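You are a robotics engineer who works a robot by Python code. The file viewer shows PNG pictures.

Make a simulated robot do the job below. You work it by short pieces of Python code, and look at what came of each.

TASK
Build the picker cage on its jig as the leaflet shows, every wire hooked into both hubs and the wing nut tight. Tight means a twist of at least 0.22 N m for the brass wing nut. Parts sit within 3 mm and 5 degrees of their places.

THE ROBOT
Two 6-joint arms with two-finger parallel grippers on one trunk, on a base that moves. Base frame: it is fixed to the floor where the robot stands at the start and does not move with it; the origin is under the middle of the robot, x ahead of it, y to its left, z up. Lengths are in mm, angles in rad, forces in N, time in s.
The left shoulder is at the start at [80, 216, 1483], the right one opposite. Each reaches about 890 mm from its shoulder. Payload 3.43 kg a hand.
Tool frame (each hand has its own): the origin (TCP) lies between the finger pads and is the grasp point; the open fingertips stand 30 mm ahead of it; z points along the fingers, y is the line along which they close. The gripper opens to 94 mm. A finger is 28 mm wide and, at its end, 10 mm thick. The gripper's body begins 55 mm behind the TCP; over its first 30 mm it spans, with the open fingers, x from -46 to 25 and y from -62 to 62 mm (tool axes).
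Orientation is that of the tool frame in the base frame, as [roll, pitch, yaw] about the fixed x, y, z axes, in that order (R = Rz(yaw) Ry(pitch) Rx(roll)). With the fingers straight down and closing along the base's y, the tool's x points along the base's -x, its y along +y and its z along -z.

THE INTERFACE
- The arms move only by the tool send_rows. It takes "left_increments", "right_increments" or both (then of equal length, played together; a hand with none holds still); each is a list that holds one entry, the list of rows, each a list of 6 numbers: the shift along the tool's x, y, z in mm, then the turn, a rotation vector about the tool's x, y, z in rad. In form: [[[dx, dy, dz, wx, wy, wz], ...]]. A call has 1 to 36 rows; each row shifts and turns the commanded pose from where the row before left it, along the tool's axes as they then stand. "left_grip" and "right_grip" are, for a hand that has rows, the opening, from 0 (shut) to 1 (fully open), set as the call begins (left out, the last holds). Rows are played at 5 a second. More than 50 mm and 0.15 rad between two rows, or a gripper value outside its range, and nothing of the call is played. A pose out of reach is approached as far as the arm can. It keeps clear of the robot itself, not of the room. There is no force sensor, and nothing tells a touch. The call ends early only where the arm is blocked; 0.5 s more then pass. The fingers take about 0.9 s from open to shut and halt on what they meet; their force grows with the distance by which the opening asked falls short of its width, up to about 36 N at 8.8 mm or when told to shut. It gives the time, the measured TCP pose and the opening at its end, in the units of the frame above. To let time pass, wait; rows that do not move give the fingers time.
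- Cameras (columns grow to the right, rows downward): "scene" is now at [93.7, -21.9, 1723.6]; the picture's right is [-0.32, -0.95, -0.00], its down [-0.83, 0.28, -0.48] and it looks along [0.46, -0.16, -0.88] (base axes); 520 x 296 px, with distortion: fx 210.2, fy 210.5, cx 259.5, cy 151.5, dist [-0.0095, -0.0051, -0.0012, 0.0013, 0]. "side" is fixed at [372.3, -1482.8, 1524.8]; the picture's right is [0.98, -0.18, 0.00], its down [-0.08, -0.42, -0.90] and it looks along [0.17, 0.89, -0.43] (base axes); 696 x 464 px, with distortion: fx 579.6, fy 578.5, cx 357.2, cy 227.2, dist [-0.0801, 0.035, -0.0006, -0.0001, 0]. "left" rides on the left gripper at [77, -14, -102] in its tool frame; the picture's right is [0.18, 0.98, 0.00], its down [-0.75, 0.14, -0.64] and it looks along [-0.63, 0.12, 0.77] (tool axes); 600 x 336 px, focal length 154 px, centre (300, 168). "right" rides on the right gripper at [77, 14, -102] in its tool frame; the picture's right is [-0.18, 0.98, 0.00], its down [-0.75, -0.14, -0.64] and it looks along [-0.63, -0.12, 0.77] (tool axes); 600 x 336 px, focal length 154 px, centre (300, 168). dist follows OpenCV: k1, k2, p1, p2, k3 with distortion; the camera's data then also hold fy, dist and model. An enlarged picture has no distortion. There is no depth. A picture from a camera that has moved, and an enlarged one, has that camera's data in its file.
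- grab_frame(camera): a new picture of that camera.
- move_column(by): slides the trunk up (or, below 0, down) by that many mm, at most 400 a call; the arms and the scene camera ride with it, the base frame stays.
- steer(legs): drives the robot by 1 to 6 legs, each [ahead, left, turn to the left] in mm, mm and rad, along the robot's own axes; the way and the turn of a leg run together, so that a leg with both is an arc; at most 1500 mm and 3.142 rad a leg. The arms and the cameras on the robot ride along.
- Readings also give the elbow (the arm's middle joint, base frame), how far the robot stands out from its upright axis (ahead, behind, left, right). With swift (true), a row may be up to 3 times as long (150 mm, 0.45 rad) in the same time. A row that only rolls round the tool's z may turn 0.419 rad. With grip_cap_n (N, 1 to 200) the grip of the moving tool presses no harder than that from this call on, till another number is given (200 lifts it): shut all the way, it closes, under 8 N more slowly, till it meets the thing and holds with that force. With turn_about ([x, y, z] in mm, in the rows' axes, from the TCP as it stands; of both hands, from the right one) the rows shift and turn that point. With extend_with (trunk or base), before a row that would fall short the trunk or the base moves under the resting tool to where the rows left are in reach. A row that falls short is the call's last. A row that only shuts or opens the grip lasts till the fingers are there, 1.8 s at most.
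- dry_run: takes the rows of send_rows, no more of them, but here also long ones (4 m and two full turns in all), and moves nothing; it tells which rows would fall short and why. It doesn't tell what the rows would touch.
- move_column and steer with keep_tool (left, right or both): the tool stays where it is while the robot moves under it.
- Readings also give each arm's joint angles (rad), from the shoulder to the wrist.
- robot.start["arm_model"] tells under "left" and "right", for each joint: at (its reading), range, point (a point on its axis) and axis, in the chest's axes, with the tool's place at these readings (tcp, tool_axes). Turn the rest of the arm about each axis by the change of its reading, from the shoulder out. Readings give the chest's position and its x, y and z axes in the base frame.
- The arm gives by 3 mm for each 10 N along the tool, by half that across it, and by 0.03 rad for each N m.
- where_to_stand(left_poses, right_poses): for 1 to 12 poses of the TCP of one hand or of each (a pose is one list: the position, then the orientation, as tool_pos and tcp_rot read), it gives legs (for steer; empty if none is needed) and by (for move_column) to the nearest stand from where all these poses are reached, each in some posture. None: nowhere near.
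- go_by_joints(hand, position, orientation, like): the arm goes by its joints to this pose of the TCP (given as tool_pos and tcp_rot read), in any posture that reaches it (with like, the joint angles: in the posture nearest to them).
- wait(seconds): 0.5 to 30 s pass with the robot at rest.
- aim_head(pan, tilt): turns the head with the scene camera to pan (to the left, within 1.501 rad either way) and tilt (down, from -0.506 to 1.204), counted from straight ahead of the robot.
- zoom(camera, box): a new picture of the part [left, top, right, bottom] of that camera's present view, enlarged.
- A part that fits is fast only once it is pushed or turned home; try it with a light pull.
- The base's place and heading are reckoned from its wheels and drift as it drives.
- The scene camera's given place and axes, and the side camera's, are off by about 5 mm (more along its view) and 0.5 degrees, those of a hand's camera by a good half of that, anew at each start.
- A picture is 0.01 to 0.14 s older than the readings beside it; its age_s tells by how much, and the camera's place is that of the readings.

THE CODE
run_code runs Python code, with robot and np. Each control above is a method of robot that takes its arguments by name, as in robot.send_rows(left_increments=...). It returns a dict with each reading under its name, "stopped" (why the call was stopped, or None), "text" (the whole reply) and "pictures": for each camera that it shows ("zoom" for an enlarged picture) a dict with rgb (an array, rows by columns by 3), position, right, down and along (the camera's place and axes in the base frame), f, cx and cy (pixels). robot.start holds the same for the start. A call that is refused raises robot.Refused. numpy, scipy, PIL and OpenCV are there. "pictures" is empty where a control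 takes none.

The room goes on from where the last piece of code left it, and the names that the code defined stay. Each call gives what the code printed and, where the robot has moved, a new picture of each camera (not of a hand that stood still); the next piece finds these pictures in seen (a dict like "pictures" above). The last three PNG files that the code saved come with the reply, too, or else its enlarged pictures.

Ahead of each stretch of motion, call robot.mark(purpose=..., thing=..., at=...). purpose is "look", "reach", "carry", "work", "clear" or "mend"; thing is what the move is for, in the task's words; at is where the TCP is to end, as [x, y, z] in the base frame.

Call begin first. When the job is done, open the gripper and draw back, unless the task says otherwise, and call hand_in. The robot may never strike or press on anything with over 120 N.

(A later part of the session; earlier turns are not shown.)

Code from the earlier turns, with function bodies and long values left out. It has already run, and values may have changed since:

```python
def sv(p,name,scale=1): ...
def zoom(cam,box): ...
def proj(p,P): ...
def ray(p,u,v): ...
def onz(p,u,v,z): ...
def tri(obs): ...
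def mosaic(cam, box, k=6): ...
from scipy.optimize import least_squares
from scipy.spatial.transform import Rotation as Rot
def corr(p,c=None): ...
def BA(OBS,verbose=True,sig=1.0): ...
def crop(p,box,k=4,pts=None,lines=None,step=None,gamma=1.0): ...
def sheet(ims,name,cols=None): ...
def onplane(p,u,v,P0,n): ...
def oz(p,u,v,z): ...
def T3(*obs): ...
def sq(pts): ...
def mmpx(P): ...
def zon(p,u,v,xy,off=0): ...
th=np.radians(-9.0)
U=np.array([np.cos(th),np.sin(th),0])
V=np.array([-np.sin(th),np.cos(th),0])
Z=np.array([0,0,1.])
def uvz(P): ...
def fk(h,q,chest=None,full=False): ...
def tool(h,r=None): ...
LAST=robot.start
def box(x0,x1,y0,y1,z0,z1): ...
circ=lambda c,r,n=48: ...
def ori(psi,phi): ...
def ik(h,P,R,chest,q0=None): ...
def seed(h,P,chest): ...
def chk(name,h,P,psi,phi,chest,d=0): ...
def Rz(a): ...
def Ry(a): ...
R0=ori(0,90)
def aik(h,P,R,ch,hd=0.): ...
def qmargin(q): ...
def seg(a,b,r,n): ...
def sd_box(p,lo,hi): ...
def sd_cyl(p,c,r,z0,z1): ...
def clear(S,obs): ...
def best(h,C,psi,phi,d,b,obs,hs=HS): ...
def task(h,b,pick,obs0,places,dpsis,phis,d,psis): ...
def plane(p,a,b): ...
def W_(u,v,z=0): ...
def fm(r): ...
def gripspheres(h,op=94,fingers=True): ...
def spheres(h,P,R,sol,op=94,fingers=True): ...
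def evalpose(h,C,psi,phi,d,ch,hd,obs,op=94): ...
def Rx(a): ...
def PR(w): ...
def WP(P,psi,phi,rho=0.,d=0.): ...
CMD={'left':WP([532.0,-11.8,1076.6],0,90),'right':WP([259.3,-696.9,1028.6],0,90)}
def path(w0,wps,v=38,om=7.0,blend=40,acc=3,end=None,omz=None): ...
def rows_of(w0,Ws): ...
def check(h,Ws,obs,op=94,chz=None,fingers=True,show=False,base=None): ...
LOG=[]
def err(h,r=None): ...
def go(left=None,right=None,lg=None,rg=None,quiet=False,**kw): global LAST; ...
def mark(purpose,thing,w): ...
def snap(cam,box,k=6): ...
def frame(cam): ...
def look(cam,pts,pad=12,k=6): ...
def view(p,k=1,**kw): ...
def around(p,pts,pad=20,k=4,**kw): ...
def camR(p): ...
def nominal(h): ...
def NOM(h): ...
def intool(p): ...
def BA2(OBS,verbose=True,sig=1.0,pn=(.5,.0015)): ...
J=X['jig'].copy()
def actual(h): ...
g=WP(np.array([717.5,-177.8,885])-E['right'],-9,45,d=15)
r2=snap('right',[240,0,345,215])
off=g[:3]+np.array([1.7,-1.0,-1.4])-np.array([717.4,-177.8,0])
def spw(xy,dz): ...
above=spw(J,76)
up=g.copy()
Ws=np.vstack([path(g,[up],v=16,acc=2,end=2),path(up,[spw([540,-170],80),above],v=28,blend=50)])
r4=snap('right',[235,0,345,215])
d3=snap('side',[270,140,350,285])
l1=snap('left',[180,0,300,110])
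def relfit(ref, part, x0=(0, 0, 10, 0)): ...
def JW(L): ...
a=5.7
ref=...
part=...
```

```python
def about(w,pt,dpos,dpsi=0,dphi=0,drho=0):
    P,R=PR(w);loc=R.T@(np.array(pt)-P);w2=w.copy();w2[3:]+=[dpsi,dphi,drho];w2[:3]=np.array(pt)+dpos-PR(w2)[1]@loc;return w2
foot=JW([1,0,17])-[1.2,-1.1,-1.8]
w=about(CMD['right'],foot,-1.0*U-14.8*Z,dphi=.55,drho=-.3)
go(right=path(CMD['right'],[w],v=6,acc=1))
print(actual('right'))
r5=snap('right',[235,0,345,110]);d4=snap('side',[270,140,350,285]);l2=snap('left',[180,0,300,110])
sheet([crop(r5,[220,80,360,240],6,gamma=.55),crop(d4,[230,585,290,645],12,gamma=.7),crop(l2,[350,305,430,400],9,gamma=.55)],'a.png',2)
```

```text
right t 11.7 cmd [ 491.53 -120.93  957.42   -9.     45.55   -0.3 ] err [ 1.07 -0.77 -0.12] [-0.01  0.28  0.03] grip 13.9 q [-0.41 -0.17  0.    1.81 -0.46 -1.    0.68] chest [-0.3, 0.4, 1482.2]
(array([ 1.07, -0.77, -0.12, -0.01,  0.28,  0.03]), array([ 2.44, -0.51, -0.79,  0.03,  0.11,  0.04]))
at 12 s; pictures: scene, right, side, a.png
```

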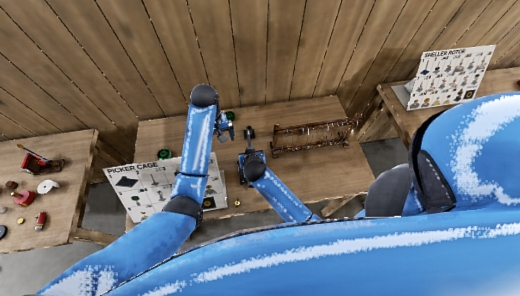

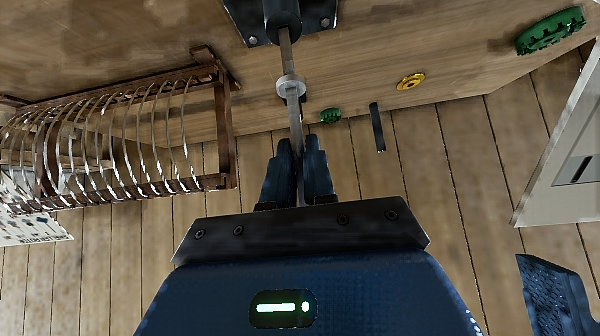

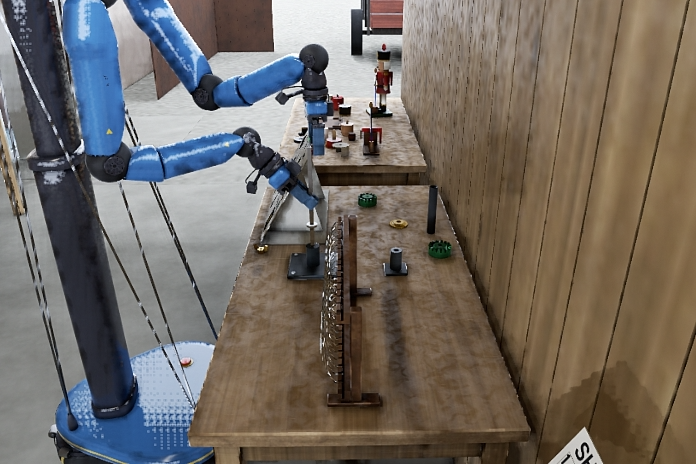

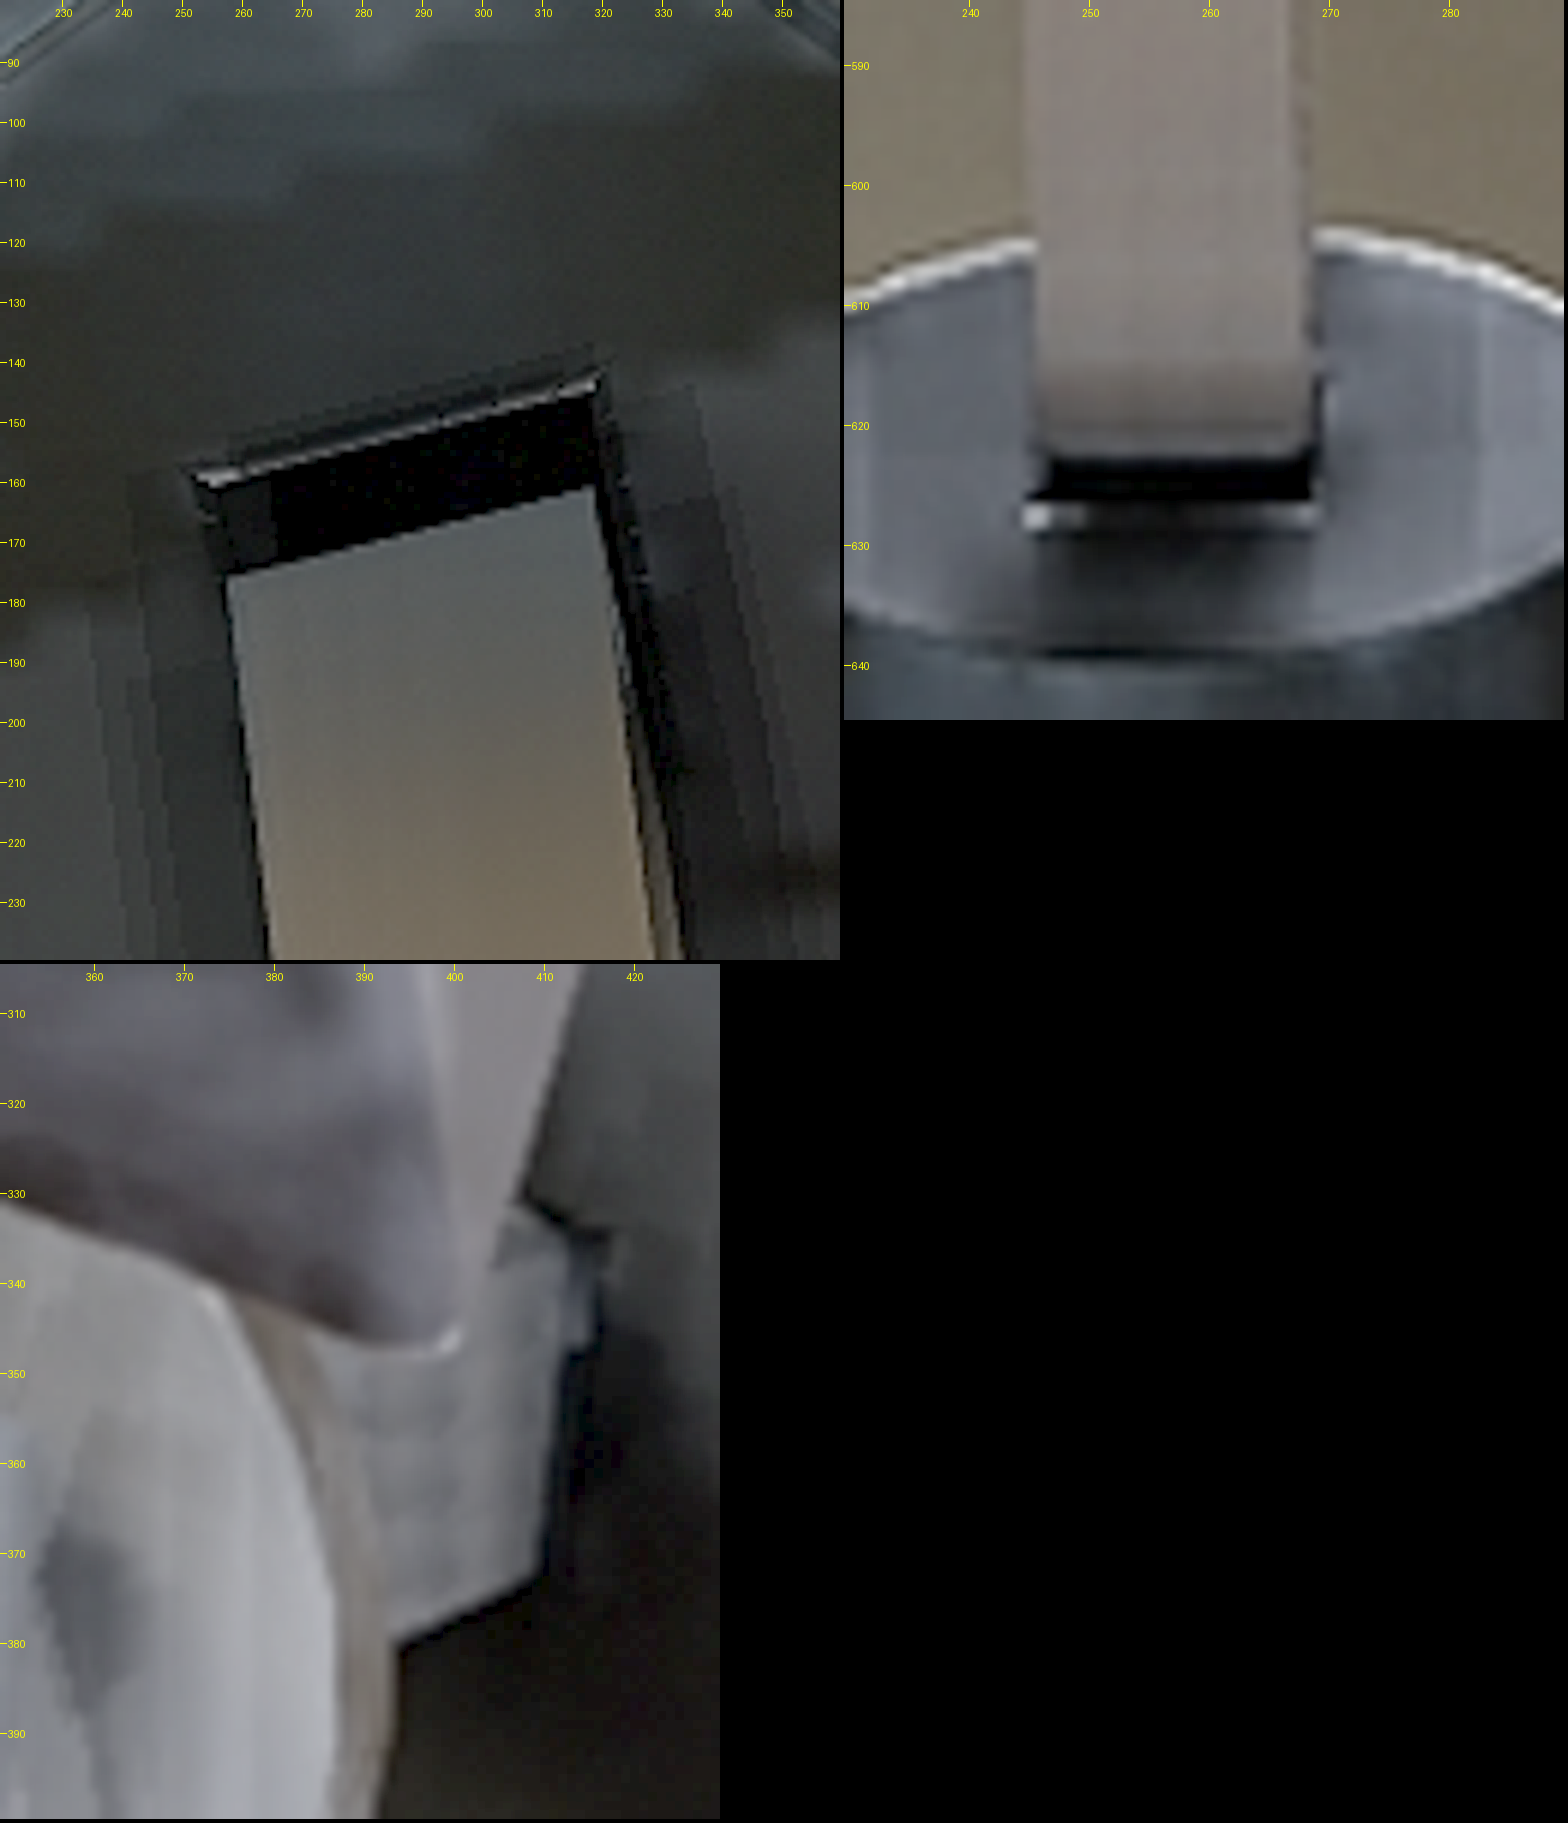

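```python
w=CMD['right'].copy();w[:3]+=-10*Z+.1*U
go(right=path(CMD['right'],[w],v=3,acc=1))
d5=snap('side',[270,200,350,277]);crop(d5,[150,100,360,330],4,gamma=.7).save('a.png');print(actual('right'))
print(zon(d5,252,150,J))
```

```text
right t 12.9 cmd [ 491.63 -120.94  947.42   -9.     45.55   -0.3 ] err [ 1.87 -1.06 -1.12] [-0.01  0.28  0.03] grip 13.9 q [-0.41 -0.17  0.    1.78 -0.47 -0.98  0.7 ] chest [-0.1, 0.5, 1482.2]
(array([ 1.87, -1.06, -1.12, -0.01,  0.28,  0.03]), array([ 1.52, -0.81, -1.41,  0.05,  0.21,  0.07]))
[ 502.49 -123.25  874.92]
at 13 s; pictures: scene, right, side, a.png
```

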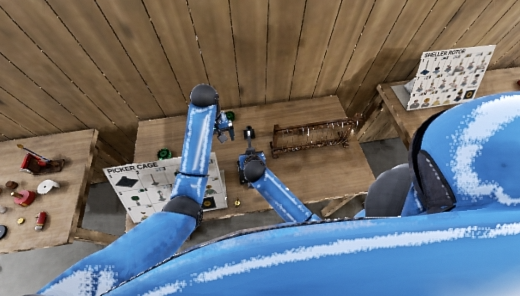

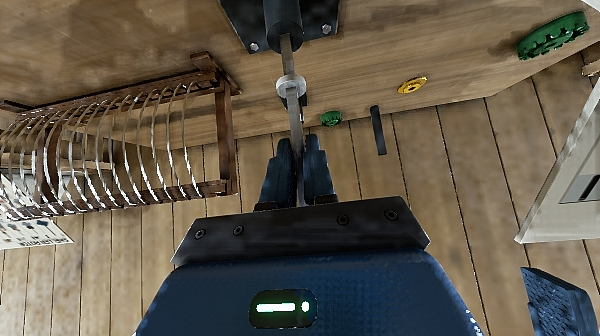

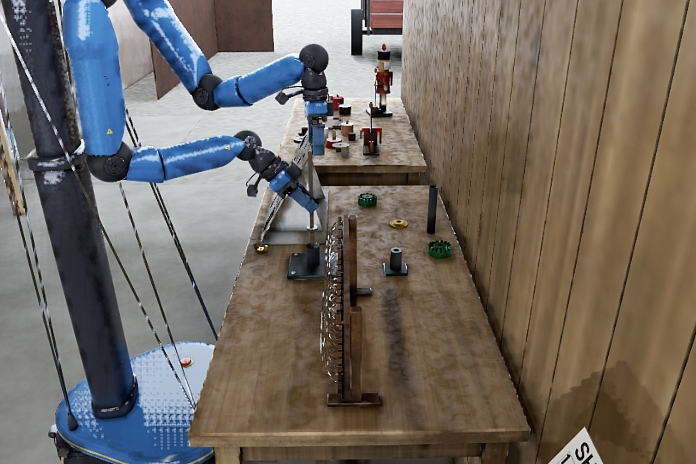

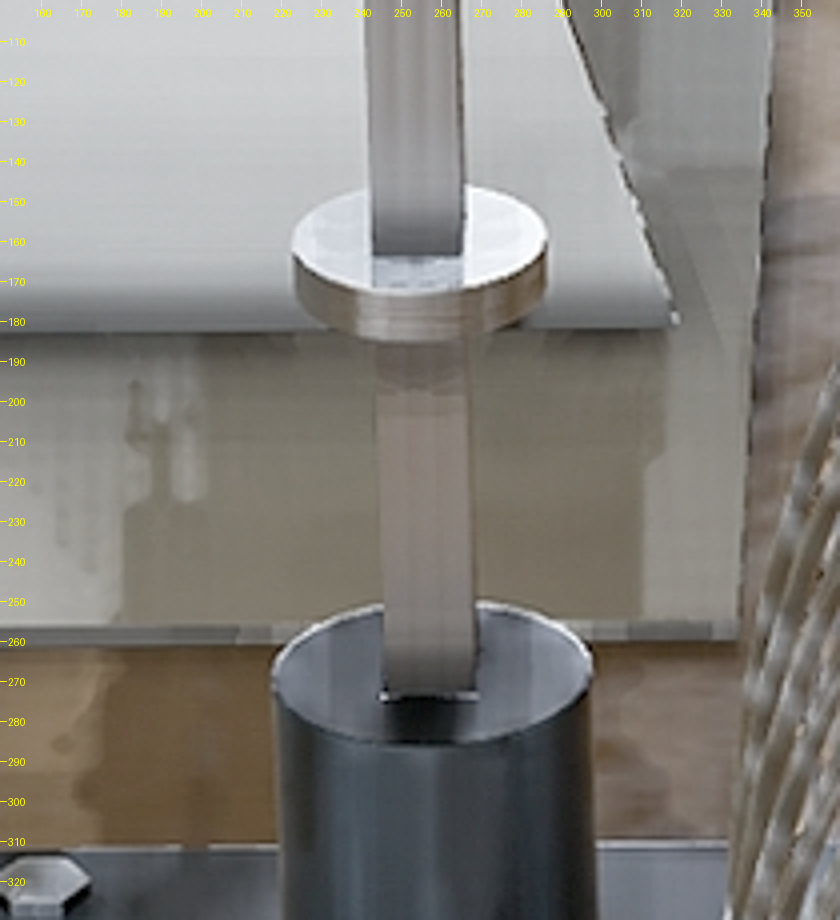

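```python
w=CMD['right'].copy();w[2]=896.8
mark('work','spindle',w)
go(right=path(CMD['right'],[w],v=8,acc=2,end=4))
d6=snap('side',[270,150,350,277]);r6=snap('right',[235,0,345,130]);print(actual('right'))
sheet([view(d6,1.5,gamma=.7),view(r6,1.4,gamma=.6)],'a.png')
```

```text
right t 14.7 cmd [ 491.63 -120.94  896.8    -9.     45.55   -0.3 ] err [-0.13 -0.16  3.3 ] [-0.14 -0.05  0.18] grip 13.9 q [-0.41 -0.15  0.    1.6  -0.53 -0.84  0.8 ] chest [-0.9, 0.6, 1482.4]
(array([-0.13, -0.16,  3.3 , -0.14, -0.05,  0.18]), array([ 1.85, -0.87,  1.96, -0.18, -0.03, -0.01]))
at 15 s; pictures: scene, right, side, a.png
```

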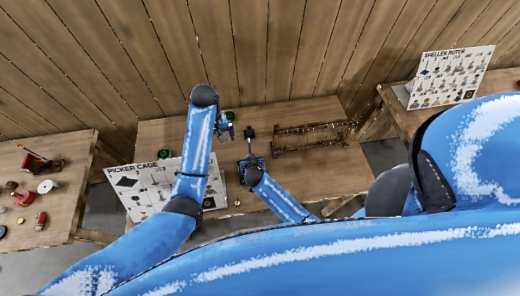

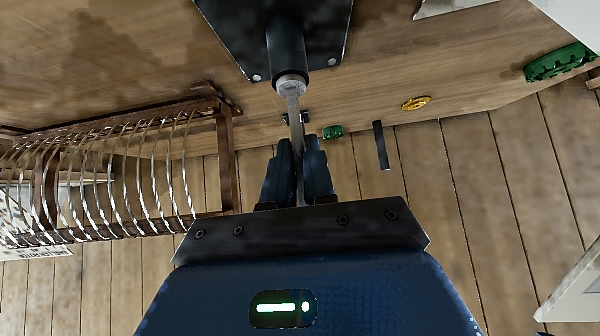

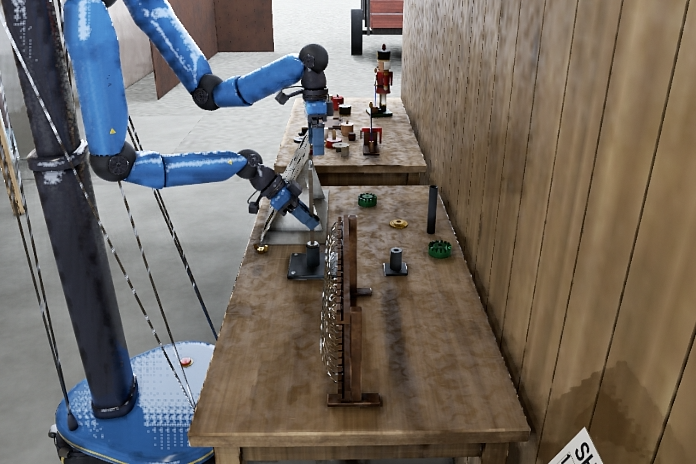

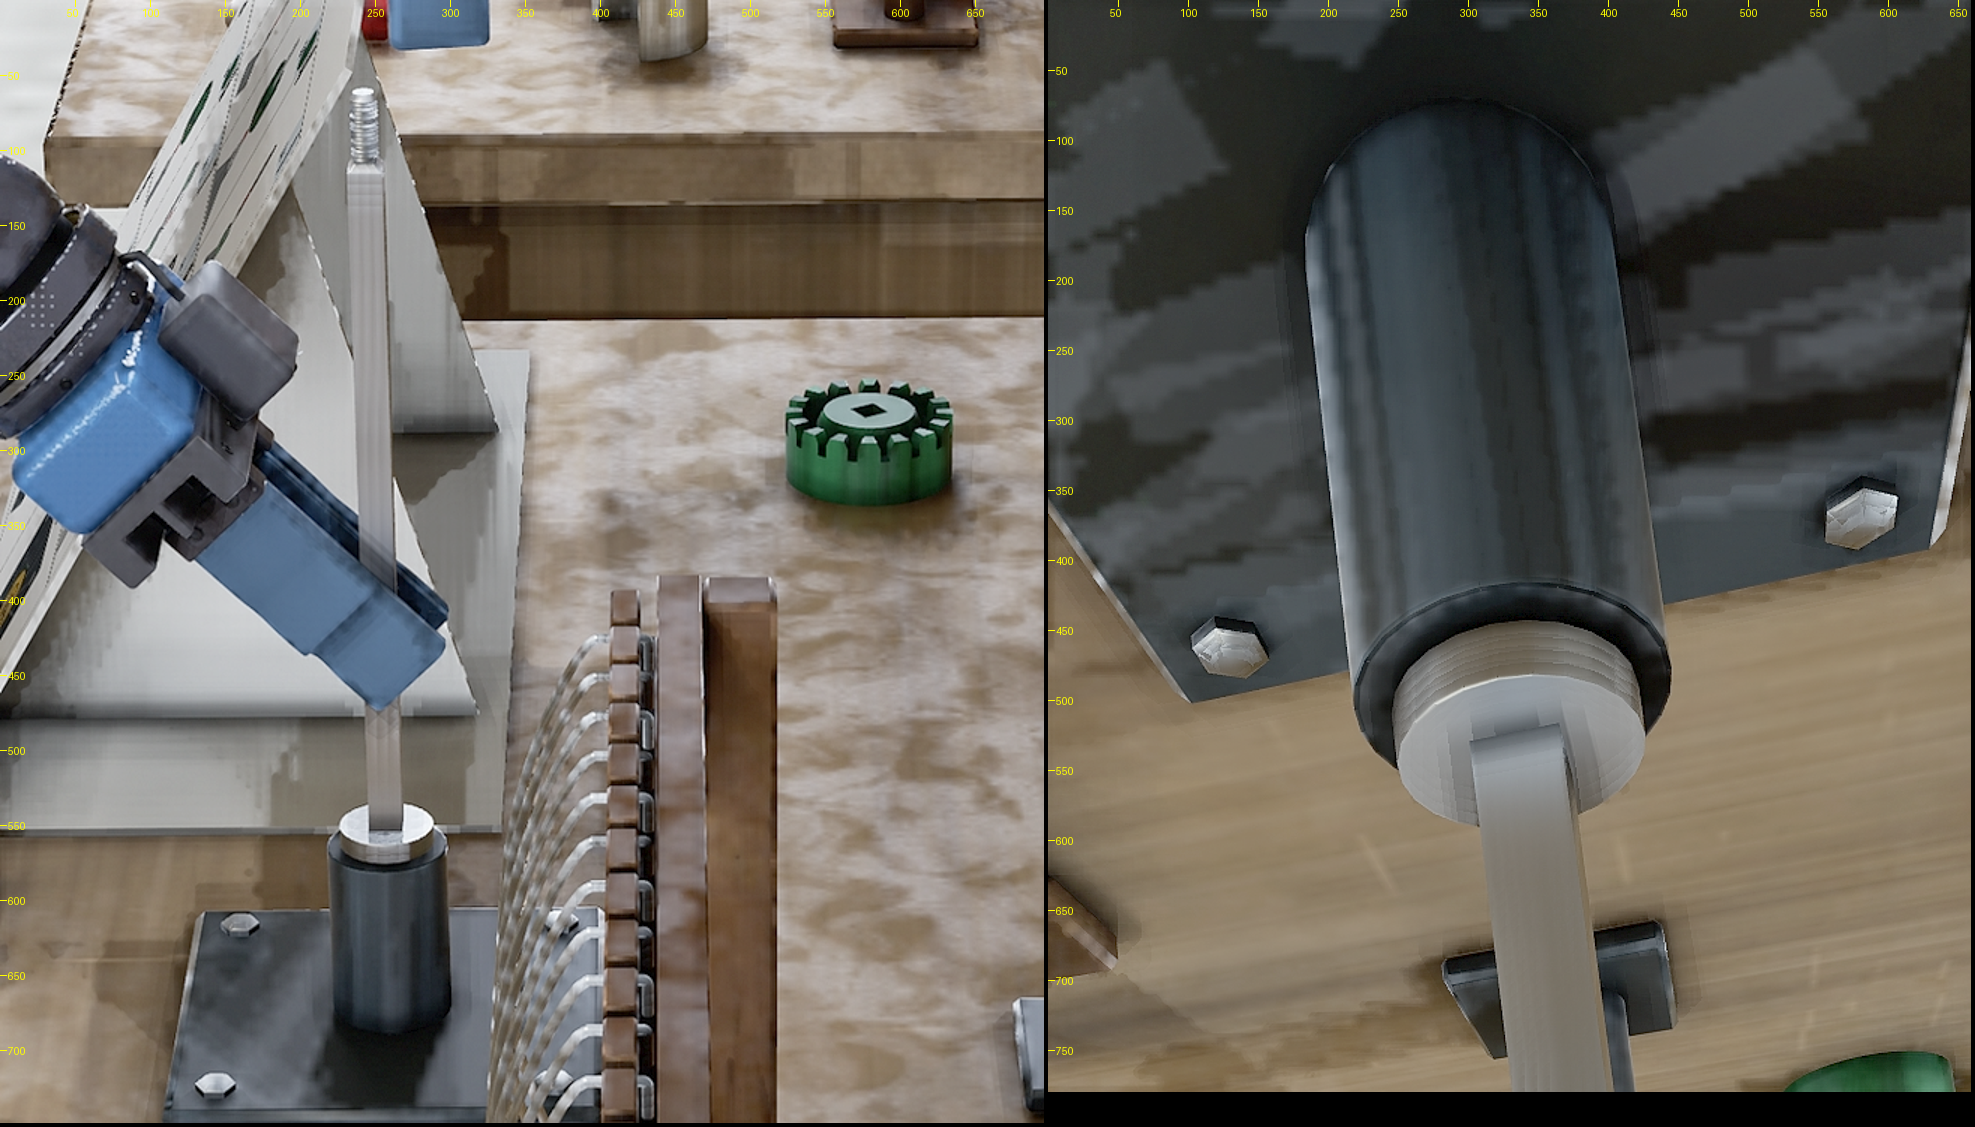

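```python
w=CMD['right'].copy();w[2]=903.5
go(right=path(CMD['right'],[w],v=4,acc=1))
d7=snap('side',[270,150,350,277]);print(actual('right'))
sheet([crop(d6,[205,520,310,600],8,gamma=.7),crop(d7,[205,520,310,600],8,gamma=.7)],'a.png')
```

```text
right t 15.4 cmd [ 491.63 -120.94  903.5    -9.     45.55   -0.3 ] err [ 0.27 -0.56 -1.1 ] [0.06 0.21 0.11] grip 13.9 q [-0.41 -0.15  0.    1.62 -0.52 -0.85  0.78] chest [2.0, -0.8, 1482.9]
(array([ 0.27, -0.56, -1.1 ,  0.06,  0.21,  0.11]), array([ 0.76, -0.25, -1.56, -0.02,  0.17,  0.11]))
at 15 s; pictures: scene, right, side, a.png
```

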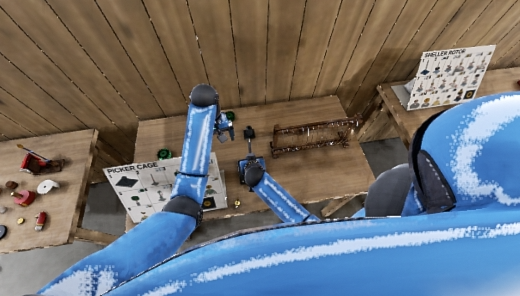

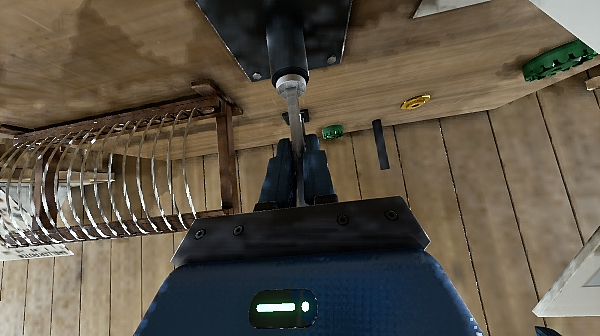

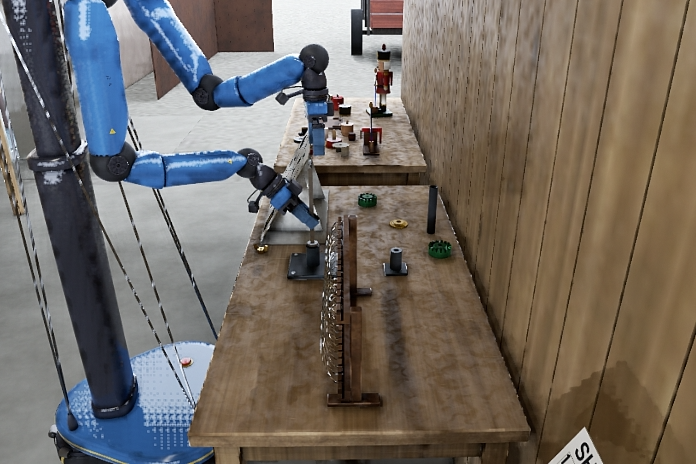

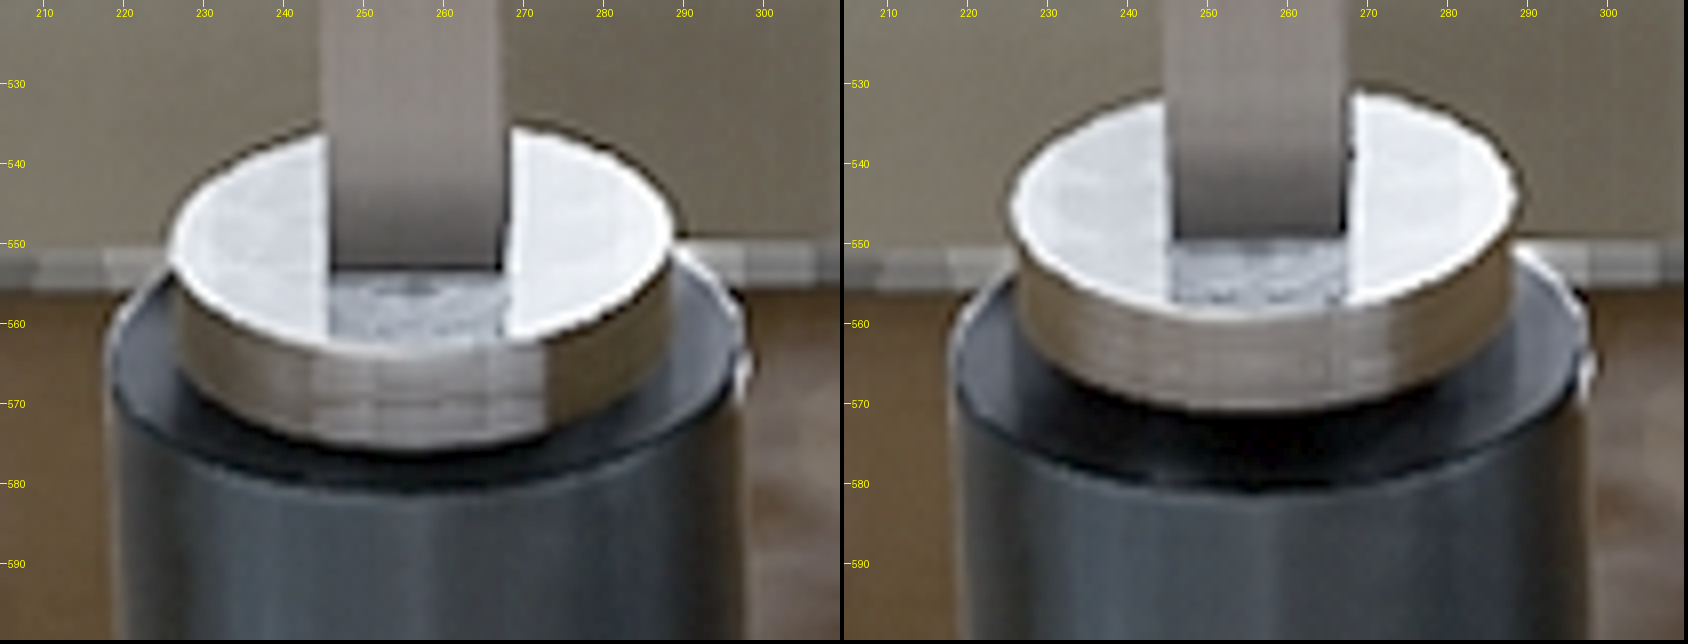

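```python
w=CMD['right'].copy();w[2]=897.5
go(right=path(CMD['right'],[w],v=4,acc=1))
parkR=WP([270,-380,1010],-9,70)
mark('clear','spindle',parkR)
w2=w.copy();w2[2]=900.5
go(right=[w2],rg=40)
back=WP(w[:3]-U*55+Z*25,-9,46)
Ws=path(CMD['right'],[back,WP([350,-230,975],-9,55),parkR],blend=[30,80]);check('right',Ws,['sp1'],op=40)
go(right=Ws)
r2t=intool(r2)
print('rail ends',onplane(r2t,452,901,[12,0,0],[1,0,0]),onplane(r2t,232,934,[12,0,0],[1,0,0]),onplane(r2t,440,915,[12,0,0],[1,0,0]),onplane(r2t,251,950,[12,0,0],[1,0,0]),onplane(r2t,280,1055,[-12,0,0],[1,0,0]),onplane(r2t,290,1075,[-12,0,0],[1,0,0]))
d8=snap('side',[270,150,350,277]);l3=snap('left',[130,0,300,110]);s3=snap('scene',[225,105,290,190])
sheet([view(d8,1.3,gamma=.7),view(l3,1,gamma=.7),view(s3,1.5,gamma=.7)],'a.png')
```

```text
right t 16.2 cmd [ 491.63 -120.94  897.5    -9.     45.55   -0.3 ] err [-0.03 -0.06  3.  ] [-0.12 -0.17  0.1 ] grip 13.9 q [-0.41 -0.15  0.    1.6  -0.54 -0.84  0.8 ] chest [-1.0, 0.9, 1482.3]
right t 17.0 cmd [ 491.63 -120.94  900.5    -9.     45.55   -0.3 ] err [ 0.47 -0.06  0.4 ] [-0.12 -0.17  0.1 ] grip 39.7 q [-0.41 -0.15  0.    1.61 -0.54 -0.84  0.8 ] chest [-0.2, 0.7, 1483.1]
right 13 rows; clearance 13 to sp1 at row 0; joint margin 0.24 at row 10; max dq 0.23 end q [ 0.9  -0.43  0.    2.32  0.23 -1.63 -0.7 ]
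right t 19.3 cmd [ 270. -380. 1010.   -9.   70.    0.] err [ 59.3 107.6 -26.4] [ -1.61 -11.11   0.21] grip 39.7 q [ 0.27 -0.59  0.    2.27  0.07 -1.14 -0.13] chest [0.0, 0.7, 1483.1]
rail ends [12.   14.63  3.83] [ 12.   -15.18   4.08] [12.   12.86  1.06] [ 12.   -12.12  -0.32] [-12.   -14.5    5.47] [-12.   -12.65   0.75]
at 19 s; pictures: scene, right, side
```

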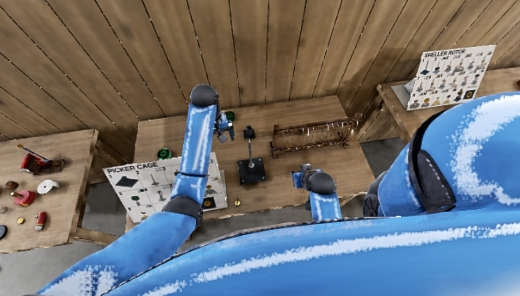

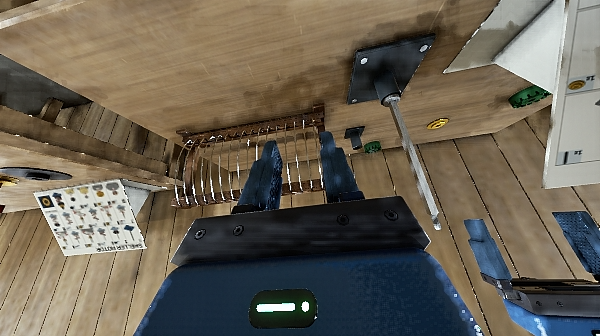

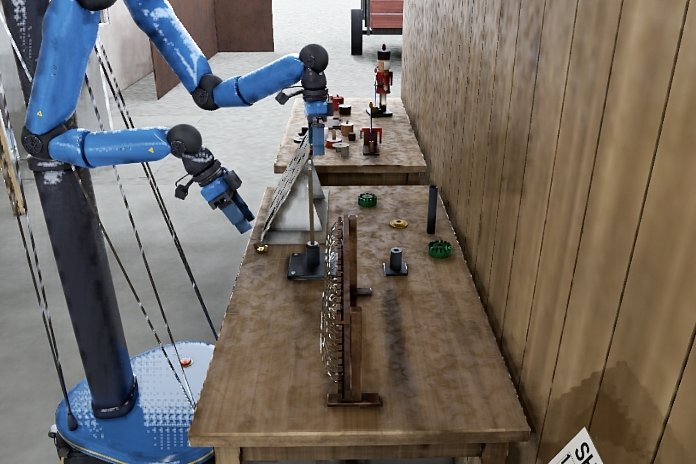

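```python
print(LAST['text']);print(Ws)
sheet([view(d8,1.3,gamma=.7),view(l3,1,gamma=.7),view(s3,1.5,gamma=.7)],'b.png')
```

```text
time: 19.3
left_tool_pos: [531.6, -12.8, 1077.3]
left_tcp_rot: [3.141, 0.003, 3.141]
left_grip_width: 93.9
left_joint angles: [-0.466, 0.489, 0.0, 1.524, 0.0, -2.011, 0.466]
left_elbow: [257.4, 126.6, 1179.2]
right_tool_pos: [329.3, -272.4, 983.6]
right_tcp_rot: [3.139, 0.545, 2.987]
right_grip_width: 39.7
right_joint angles: [0.271, -0.59, 0.0, 2.274, 0.068, -1.143, -0.127]
right_elbow: [-84.1, -170.9, 1159.7]
right hand out of reach, approached as far as the arm can: row 9 (row 9: the arm would meet the robot's body; short by 23.0 mm and 0.035 rad)
right joints allow a turn about the tool's z of: [2.967, -2.793]
trunk travel left (down, up): [-814.0, 26.0]
robot x, y, heading: [-0.3, -2.3, 0.002]
stands out: [585.0, 332.0, 309.0, 318.0]
chest position: [0.0, 0.7, 1483.1]
chest axes: [[1.0, 0.0001, -0.0003], [-0.0001, 1.0, 0.0001], [0.0003, -0.0001, 1.0]]
head pan, tilt: [-0.328, 1.068]
[[ 480.99 -119.26  904.81   -9.     45.64   -0.24]
 [ 459.69 -116.12  913.47   -9.     45.83   -0.12]
 [ 429.88 -125.16  927.34   -9.     46.94   -0.01]
 [ 409.17 -150.26  939.42   -9.     48.9     0.  ]
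 [ 389.67 -176.62  951.12   -9.     50.92    0.  ]
 [ 370.64 -203.6   962.15   -9.     53.1     0.  ]
 [ 352.38 -231.53  972.1    -9.     55.51    0.  ]
 [ 334.89 -260.27  981.01   -9.     58.14    0.  ]
 [ 318.19 -289.78  988.87   -9.     60.99    0.  ]
 [ 302.09 -319.83  995.96   -9.     63.98    0.  ]
 [ 286.05 -349.91 1002.98   -9.     66.99    0.  ]
 [ 275.35 -369.97 1007.66   -9.     69.      0.  ]
 [ 270.   -380.   1010.     -9.     70.      0.  ]]
at 19 s; pictures: none, as the robot has not moved
```

```python
def toWP(P,R,psi0=0):
    a=Rot.from_matrix(R@R0.T).as_euler('ZXY',degrees=True);psi=(a[0]-psi0+180)%360-180+psi0
    return np.array([*P,psi,a[2]+90,a[1]])
print(toWP(*PR(WP([1,2,3],-30,50,2))))
def resync(h,bias=(0,0,0)):
    e1,e2=actual(h);P,R=PR(CMD[h]);P1,R1=tool(h)
    Rm=Rot.from_rotvec(np.radians((e1[3:]+e2[3:])/2)).as_matrix()@R
    CMD[h]=toWP(P+(e1[:3]+e2[:3])/2-bias,Rm,CMD[h][3]);print('resync',h,CMD[h])
def go(left=None,right=None,lg=None,rg=None,quiet=False,**kw):
    global LAST
    Ws={h:np.atleast_2d(w) for h,w in (('left',left),('right',right)) if w is not None};n=max(len(w) for w in Ws.values())
    for h in Ws: Ws[h]=np.vstack([Ws[h]]+[Ws[h][-1:]]*(n-len(Ws[h])))
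    for i in range(0,n,36):
        a=dict(kw)
        for h in Ws: a[h+'_increments']=[rows_of(CMD[h],Ws[h][i:i+36])]
        if lg is not None: a['left_grip']=lg/94.
        if rg is not None: a['right_grip']=rg/94.
        d=robot.dry_run(**{k:v for k,v in a.items() if k.endswith('_increments')})['text']
        if 'every row is in reach' not in d or 'short' in d: raise RuntimeError('dry run: '+d)
        r=robot.send_rows(**a);LAST=r
        for h in Ws: CMD[h]=Ws[h][i:i+36][-1].copy();LOG.append((r['time'],h,CMD[h].copy(),*err(h),r[h+'_grip_width']))
        if r['stopped'] or 'out of reach' in r['text']: print('STOPPED',r['text']);raise RuntimeError(r['stopped'])
    if not quiet:
        for h in Ws: e=err(h);print(h,'t',r['time'],'cmd',CMD[h],'err',e[0],e[1],'grip',r[h+'_grip_width'],'q',np.array(r[h+'_joint angles']),'chest',r['chest position'])
    return r
resync('right')
parkR=WP([275,-500,1020],-9,80)
Ws=path(CMD['right'],[WP([325,-380,1000],-9,70),parkR],blend=80);check('right',Ws,['sp1'],op=40,show=True)
print(robot.dry_run(right_increments=[rows_of(CMD['right'],Ws)])['text'])
```

```text
[  1.   2.   3. -30.  50.   2.]
resync right [ 329.25 -272.28  984.13   -8.81   58.73    0.09]
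0 [ 328.8  -283.53  985.79   -8.83   59.91    0.08] [ 0.34 -0.57  0.    2.27  0.1  -1.19 -0.2 ] 162 rack
1 [ 327.83 -306.01  989.1    -8.87   62.25    0.06] [ 0.46 -0.52  0.    2.27  0.15 -1.29 -0.31] 160 rack
2 [ 324.86 -339.62  994.14   -8.92   65.68    0.04] [ 0.6  -0.44  0.    2.26  0.18 -1.43 -0.44] 160 rack
3 [ 319.35 -372.89  999.26   -8.96   68.92    0.02] [ 0.72 -0.36  0.    2.23  0.19 -1.56 -0.53] 162 rack
4 [ 311.21 -405.61 1004.43   -8.99   71.96    0.01] [ 0.82 -0.28  0.    2.2   0.19 -1.67 -0.62] 167 rack
5 [ 300.63 -437.62 1009.62   -9.     74.78    0.  ] [ 0.9  -0.2   0.    2.16  0.18 -1.76 -0.69] 174 rack
6 [ 287.97 -468.87 1014.81   -9.     77.41    0.  ] [ 0.98 -0.13  0.    2.12  0.17 -1.84 -0.77] 184 rack
7 [ 279.32 -489.62 1018.27   -9.     79.14    0.  ] [ 1.03 -0.08  0.    2.08  0.15 -1.88 -0.82] 190 rack
8 [ 275. -500. 1020.   -9.   80.    0.] [ 1.05 -0.05  0.    2.06  0.14 -1.9  -0.84] 193 rack
right 9 rows; clearance 160 to rack at row 2; joint margin 0.11 at row 8; max dq 0.14 end q [ 1.05 -0.05  0.    2.06  0.14 -1.9  -0.84]
right hand would fall short: row 1, 2, 3, 4, 5, 6, 7, 8, 9 (row 1: the arm would meet the robot's body; short by 11.0 mm and 0.017 rad; another posture of the arm reaches the last pose; with extend_with the robot looks for a place from which the rows are in reach)
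at 19 s; pictures: scene, side
```

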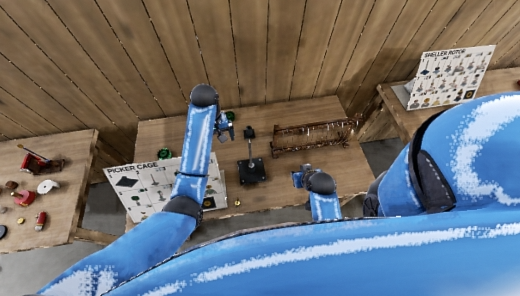

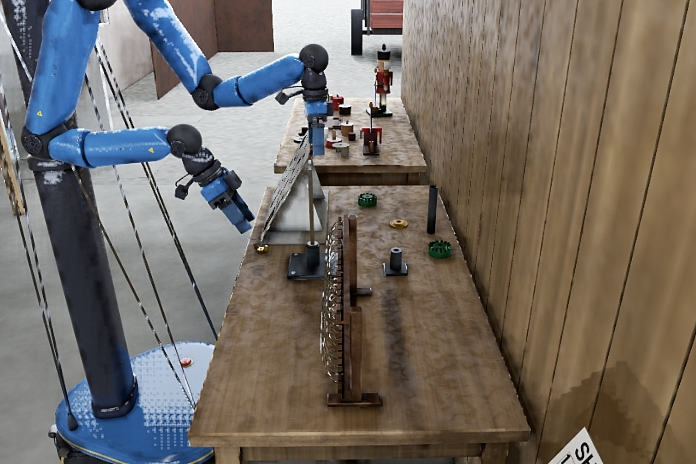

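```python
parkR=WP([290,-490,1010],-9,80)
Ws=path(CMD['right'],[WP([342,-335,992],-9,73),parkR],blend=50);check('right',Ws,['sp1'],op=40)
mark('clear','spindle',parkR)
go(right=Ws)
print(actual('right'))
```

```text
right 9 rows; clearance 151 to rack at row 2; joint margin 0.15 at row 8; max dq 0.18 end q [ 0.99 -0.06  0.    2.04  0.13 -1.86 -0.79]
Traceback (most recent call last):
  File "code34", line 5, in <module>
    go(right=Ws)
    ~~^^^^^^^^^^
  File "code33", line 20, in go
    if 'every row is in reach' not in d or 'short' in d: raise RuntimeError('dry run: '+d)
                                                         ^^^^^^^^^^^^^^^^^^^^^^^^^^^^^^^^^
RuntimeError: dry run: right hand would fall short: row 1, 2, 3, 4, 5, 6, 7, 8, 9 (row 1: the arm would meet the robot's body; short by 8.0 mm and 0.035 rad; another posture of the arm reaches the last pose; with extend_with the robot looks for a place from which the rows are in reach)
at 19 s; pictures: scene, side
```

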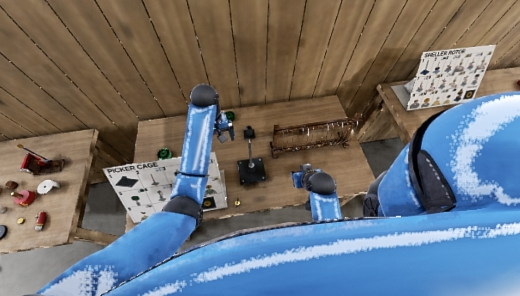

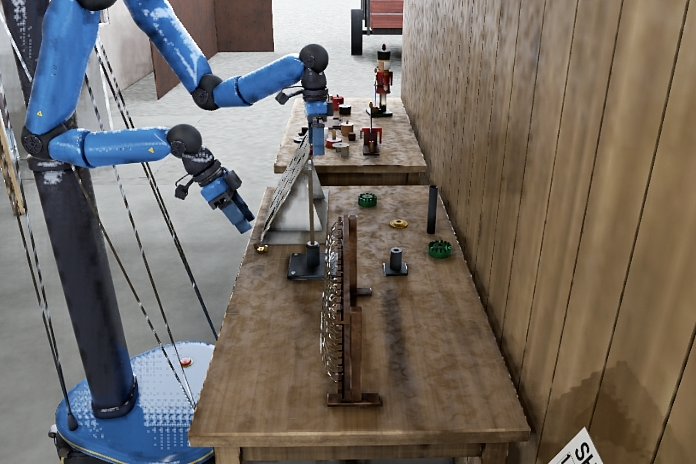

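```python
def dry(h,Ws): return robot.dry_run(**{h+'_increments':[rows_of(CMD[h],Ws)]})['text']
for d in ([15,0,0,0,0,0],[0,15,0,0,0,0],[0,0,15,0,0,0],[0,0,-15,0,0,0],[0,0,0,0,4,0],[15,-15,0,0,4,0],[20,-10,0,0,4,0],[0,-10,0,0,6,0],[0,0,0,-5,0,0]):
    w=CMD['right']+d;sol=aik('right',*PR(w),[0,0,1483]);print(d,sol[0],sol[2],dry('right',[w])[:110])
for mid in ([365,-300,990,-9,72],[375,-330,995,-9,76],[350,-290,990,-9,72]):
    Ws=path(CMD['right'],[WP(mid[:3],*mid[3:]),WP([320,-480,1010],-9,82)],blend=30);print(mid,dry('right',Ws)[:150])
```

```text
[15, 0, 0, 0, 0, 0] [ 0.25 -0.54  0.    2.25  0.06 -1.16 -0.1 ] [ -70.72 -177.42 1153.31] every row is in reach
[0, 15, 0, 0, 0, 0] [ 0.18 -0.6   0.    2.27  0.01 -1.13 -0.02] [ -90.74 -185.53 1162.33] every row is in reach
[0, 0, 15, 0, 0, 0] [ 0.27 -0.59  0.    2.32  0.07 -1.19 -0.13] [ -83.44 -169.87 1160.4 ] every row is in reach
[0, 0, -15, 0, 0, 0] [ 0.27 -0.59  0.    2.22  0.07 -1.1  -0.13] [ -83.35 -169.9  1160.35] every row is in reach
[0, 0, 0, 0, 4, 0] [ 0.26 -0.55  0.    2.27  0.05 -1.25 -0.12] [ -71.96 -174.59 1154.22] every row is in reach
[15, -15, 0, 0, 4, 0] [ 0.32 -0.49  0.    2.24  0.08 -1.28 -0.17] [ -51.15 -171.9  1145.74] every row is in reach
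[20, -10, 0, 0, 4, 0] [ 0.29 -0.48  0.    2.24  0.07 -1.28 -0.14] [ -49.36 -177.37 1144.38] every row is in reach
[0, -10, 0, 0, 6, 0] [ 0.32 -0.52  0.    2.27  0.07 -1.31 -0.17] [ -60.48 -169.73 1149.8 ] right hand would fall short: row 1 (row 1: the arm would meet the robot's body; short by 7.0 mm and 0.07 rad; 
[0, 0, 0, -5, 0, 0] [ 0.21 -0.59  0.    2.27 -0.02 -1.14  0.03] [ -86.7  -179.9  1160.79] every row is in reach
[365, -300, 990, -9, 72] every row is in reach
[375, -330, 995, -9, 76] every row is in reach
[350, -290, 990, -9, 72] every row is in reach
at 19 s; pictures: scene, side
```

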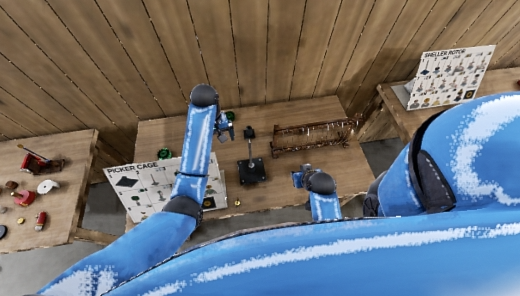

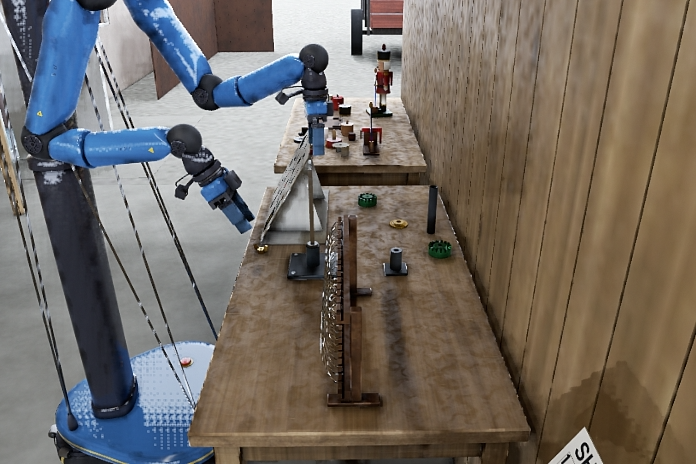

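```python
Ws=path(CMD['right'],[WP([355,-298,990],-9,73),parkR],blend=30)
mark('clear','spindle',parkR)
go(right=Ws)
print(actual('right'))
tgt=W_(-338,-40);print(tgt)
# leg with turn is an arc: body-frame velocity that ends at tgt
def leg(dx,dy,dth):
    if abs(dth)<1e-6: return [dx,dy,0.]
    A=np.array([[np.sin(dth),-(1-np.cos(dth))],[1-np.cos(dth),np.sin(dth)]])/dth
    return [*map(float,np.linalg.solve(A,[dx,dy])),float(dth)]
lg_=leg(tgt[0],tgt[1],th);print(lg_)
for t in np.linspace(0,1,6):
    a=th*t;A=np.array([[np.sin(a),-(1-np.cos(a))],[1-np.cos(a),np.sin(a)]])/th;b=A@lg_[:2];o=[]
    for h in CMD:
        P,R=PR(CMD[h]);P=Rz(a)@P+[*b,0];R=Rz(a)@R;sol=aik(h,P,R,[*b,1483],a);o.append(clear(spheres(h,P,R,sol),['sp1','sl0']))
    print(b,o)
```

```text
Traceback (most recent call last):
  File "code36", line 4, in <module>
    go(right=Ws)
    ~~^^^^^^^^^^
  File "code33", line 20, in go
    if 'every row is in reach' not in d or 'short' in d: raise RuntimeError('dry run: '+d)
                                                         ^^^^^^^^^^^^^^^^^^^^^^^^^^^^^^^^^
RuntimeError: dry run: right hand would fall short: row 5, 6, 7, 8, 9 (row 5: the arm would meet the robot's body; short by 31.0 mm and 0.017 rad; another posture of the arm reaches the last pose; with extend_with the robot looks for a place from which the rows are in reach)
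at 19 s; pictures: scene, side
```

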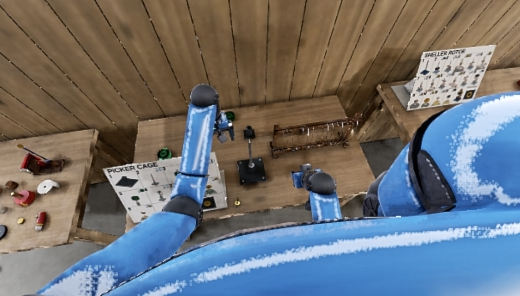

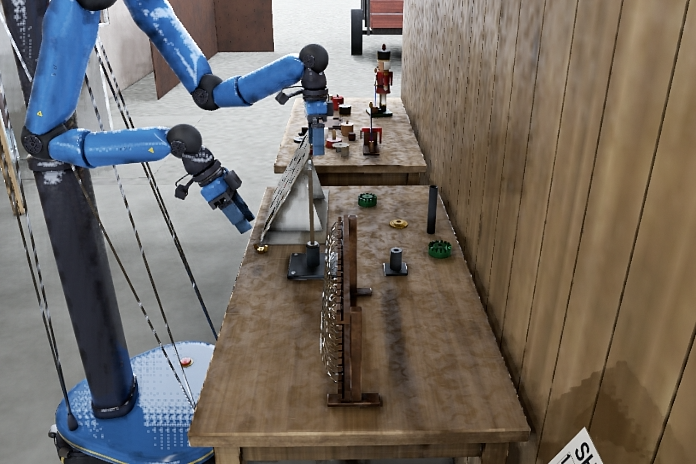

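```python
parkR=WP([295,-490,1010],-9,82)
Ws=path(CMD['right'],[WP([362,-310,990],-9,75),WP([340,-420,1000],-9,80),parkR],blend=30);check('right',Ws,['sp1'],op=40)
mark('clear','spindle',parkR)
go(right=Ws)
print(actual('right'))
tgt=W_(-338,-40);print(tgt)
def leg(dx,dy,dth):
    if abs(dth)<1e-6: return [dx,dy,0.]
    A=np.array([[np.sin(dth),-(1-np.cos(dth))],[1-np.cos(dth),np.sin(dth)]])/dth
    return [*map(float,np.linalg.solve(A,[dx,dy])),float(dth)]
lg_=leg(tgt[0],tgt[1],th);print(lg_)
for t in np.linspace(0,1,6):
    a=th*t;A=np.array([[np.sin(a),-(1-np.cos(a))],[1-np.cos(a),np.sin(a)]])/th;b=A@lg_[:2];o=[]
    for h in CMD:
        P,R=PR(CMD[h]);P=Rz(a)@P+[*b,0];R=Rz(a)@R;sol=aik(h,P,R,[*b,1483],a);o.append(clear(spheres(h,P,R,sol),['sp1','sl0']))
    print(b,o)
```

```text
right 10 rows; clearance 132 to rack at row 3; joint margin 0.12 at row 9; max dq 0.19 end q [ 0.96 -0.04  0.    2.02  0.11 -1.89 -0.77]
right t 21.7 cmd [ 295. -490. 1010.   -9.   82.    0.] err [-1.1  1.4 -1.1] [0.22 0.06 0.11] grip 39.7 q [ 0.97 -0.04  0.    2.02  0.11 -1.89 -0.77] chest [-0.1, 0.6, 1483.1]
(array([-1.1 ,  1.4 , -1.1 ,  0.22,  0.06,  0.11]), array([ 0.09,  1.81, -2.32,  0.24,  0.01,  0.02]))
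[ 163.39 -109.98    0.  ]
[171.69606443883478, -96.91607647925932, -0.15707963267948966]
[0. 0.] [(np.float64(22.69445310501262), 'leaf'), (np.float64(174.04914251994586), 'rack')]
[ 34.03 -19.92] [(np.float64(44.291599982589915), 'sp1'), (np.float64(150.3974279646651), 'rack')]
[ 67.42 -40.9 ] [(np.float64(71.08670582765728), 'sp1'), (np.float64(127.81587817141678), 'rack')]
[100.13 -62.91] [(np.float64(110.98868088908542), 'sp1'), (np.float64(106.44832191363713), 'rack')]
[132.13 -85.95] [(np.float64(106.5322306818498), 'sp1'), (np.float64(86.52790318708671), 'rack')]
[ 163.39 -109.98] [(np.float64(97.63925732040514), 'sp1'), (np.float64(68.46731186574932), 'rack')]
at 22 s; pictures: scene, right, side
```

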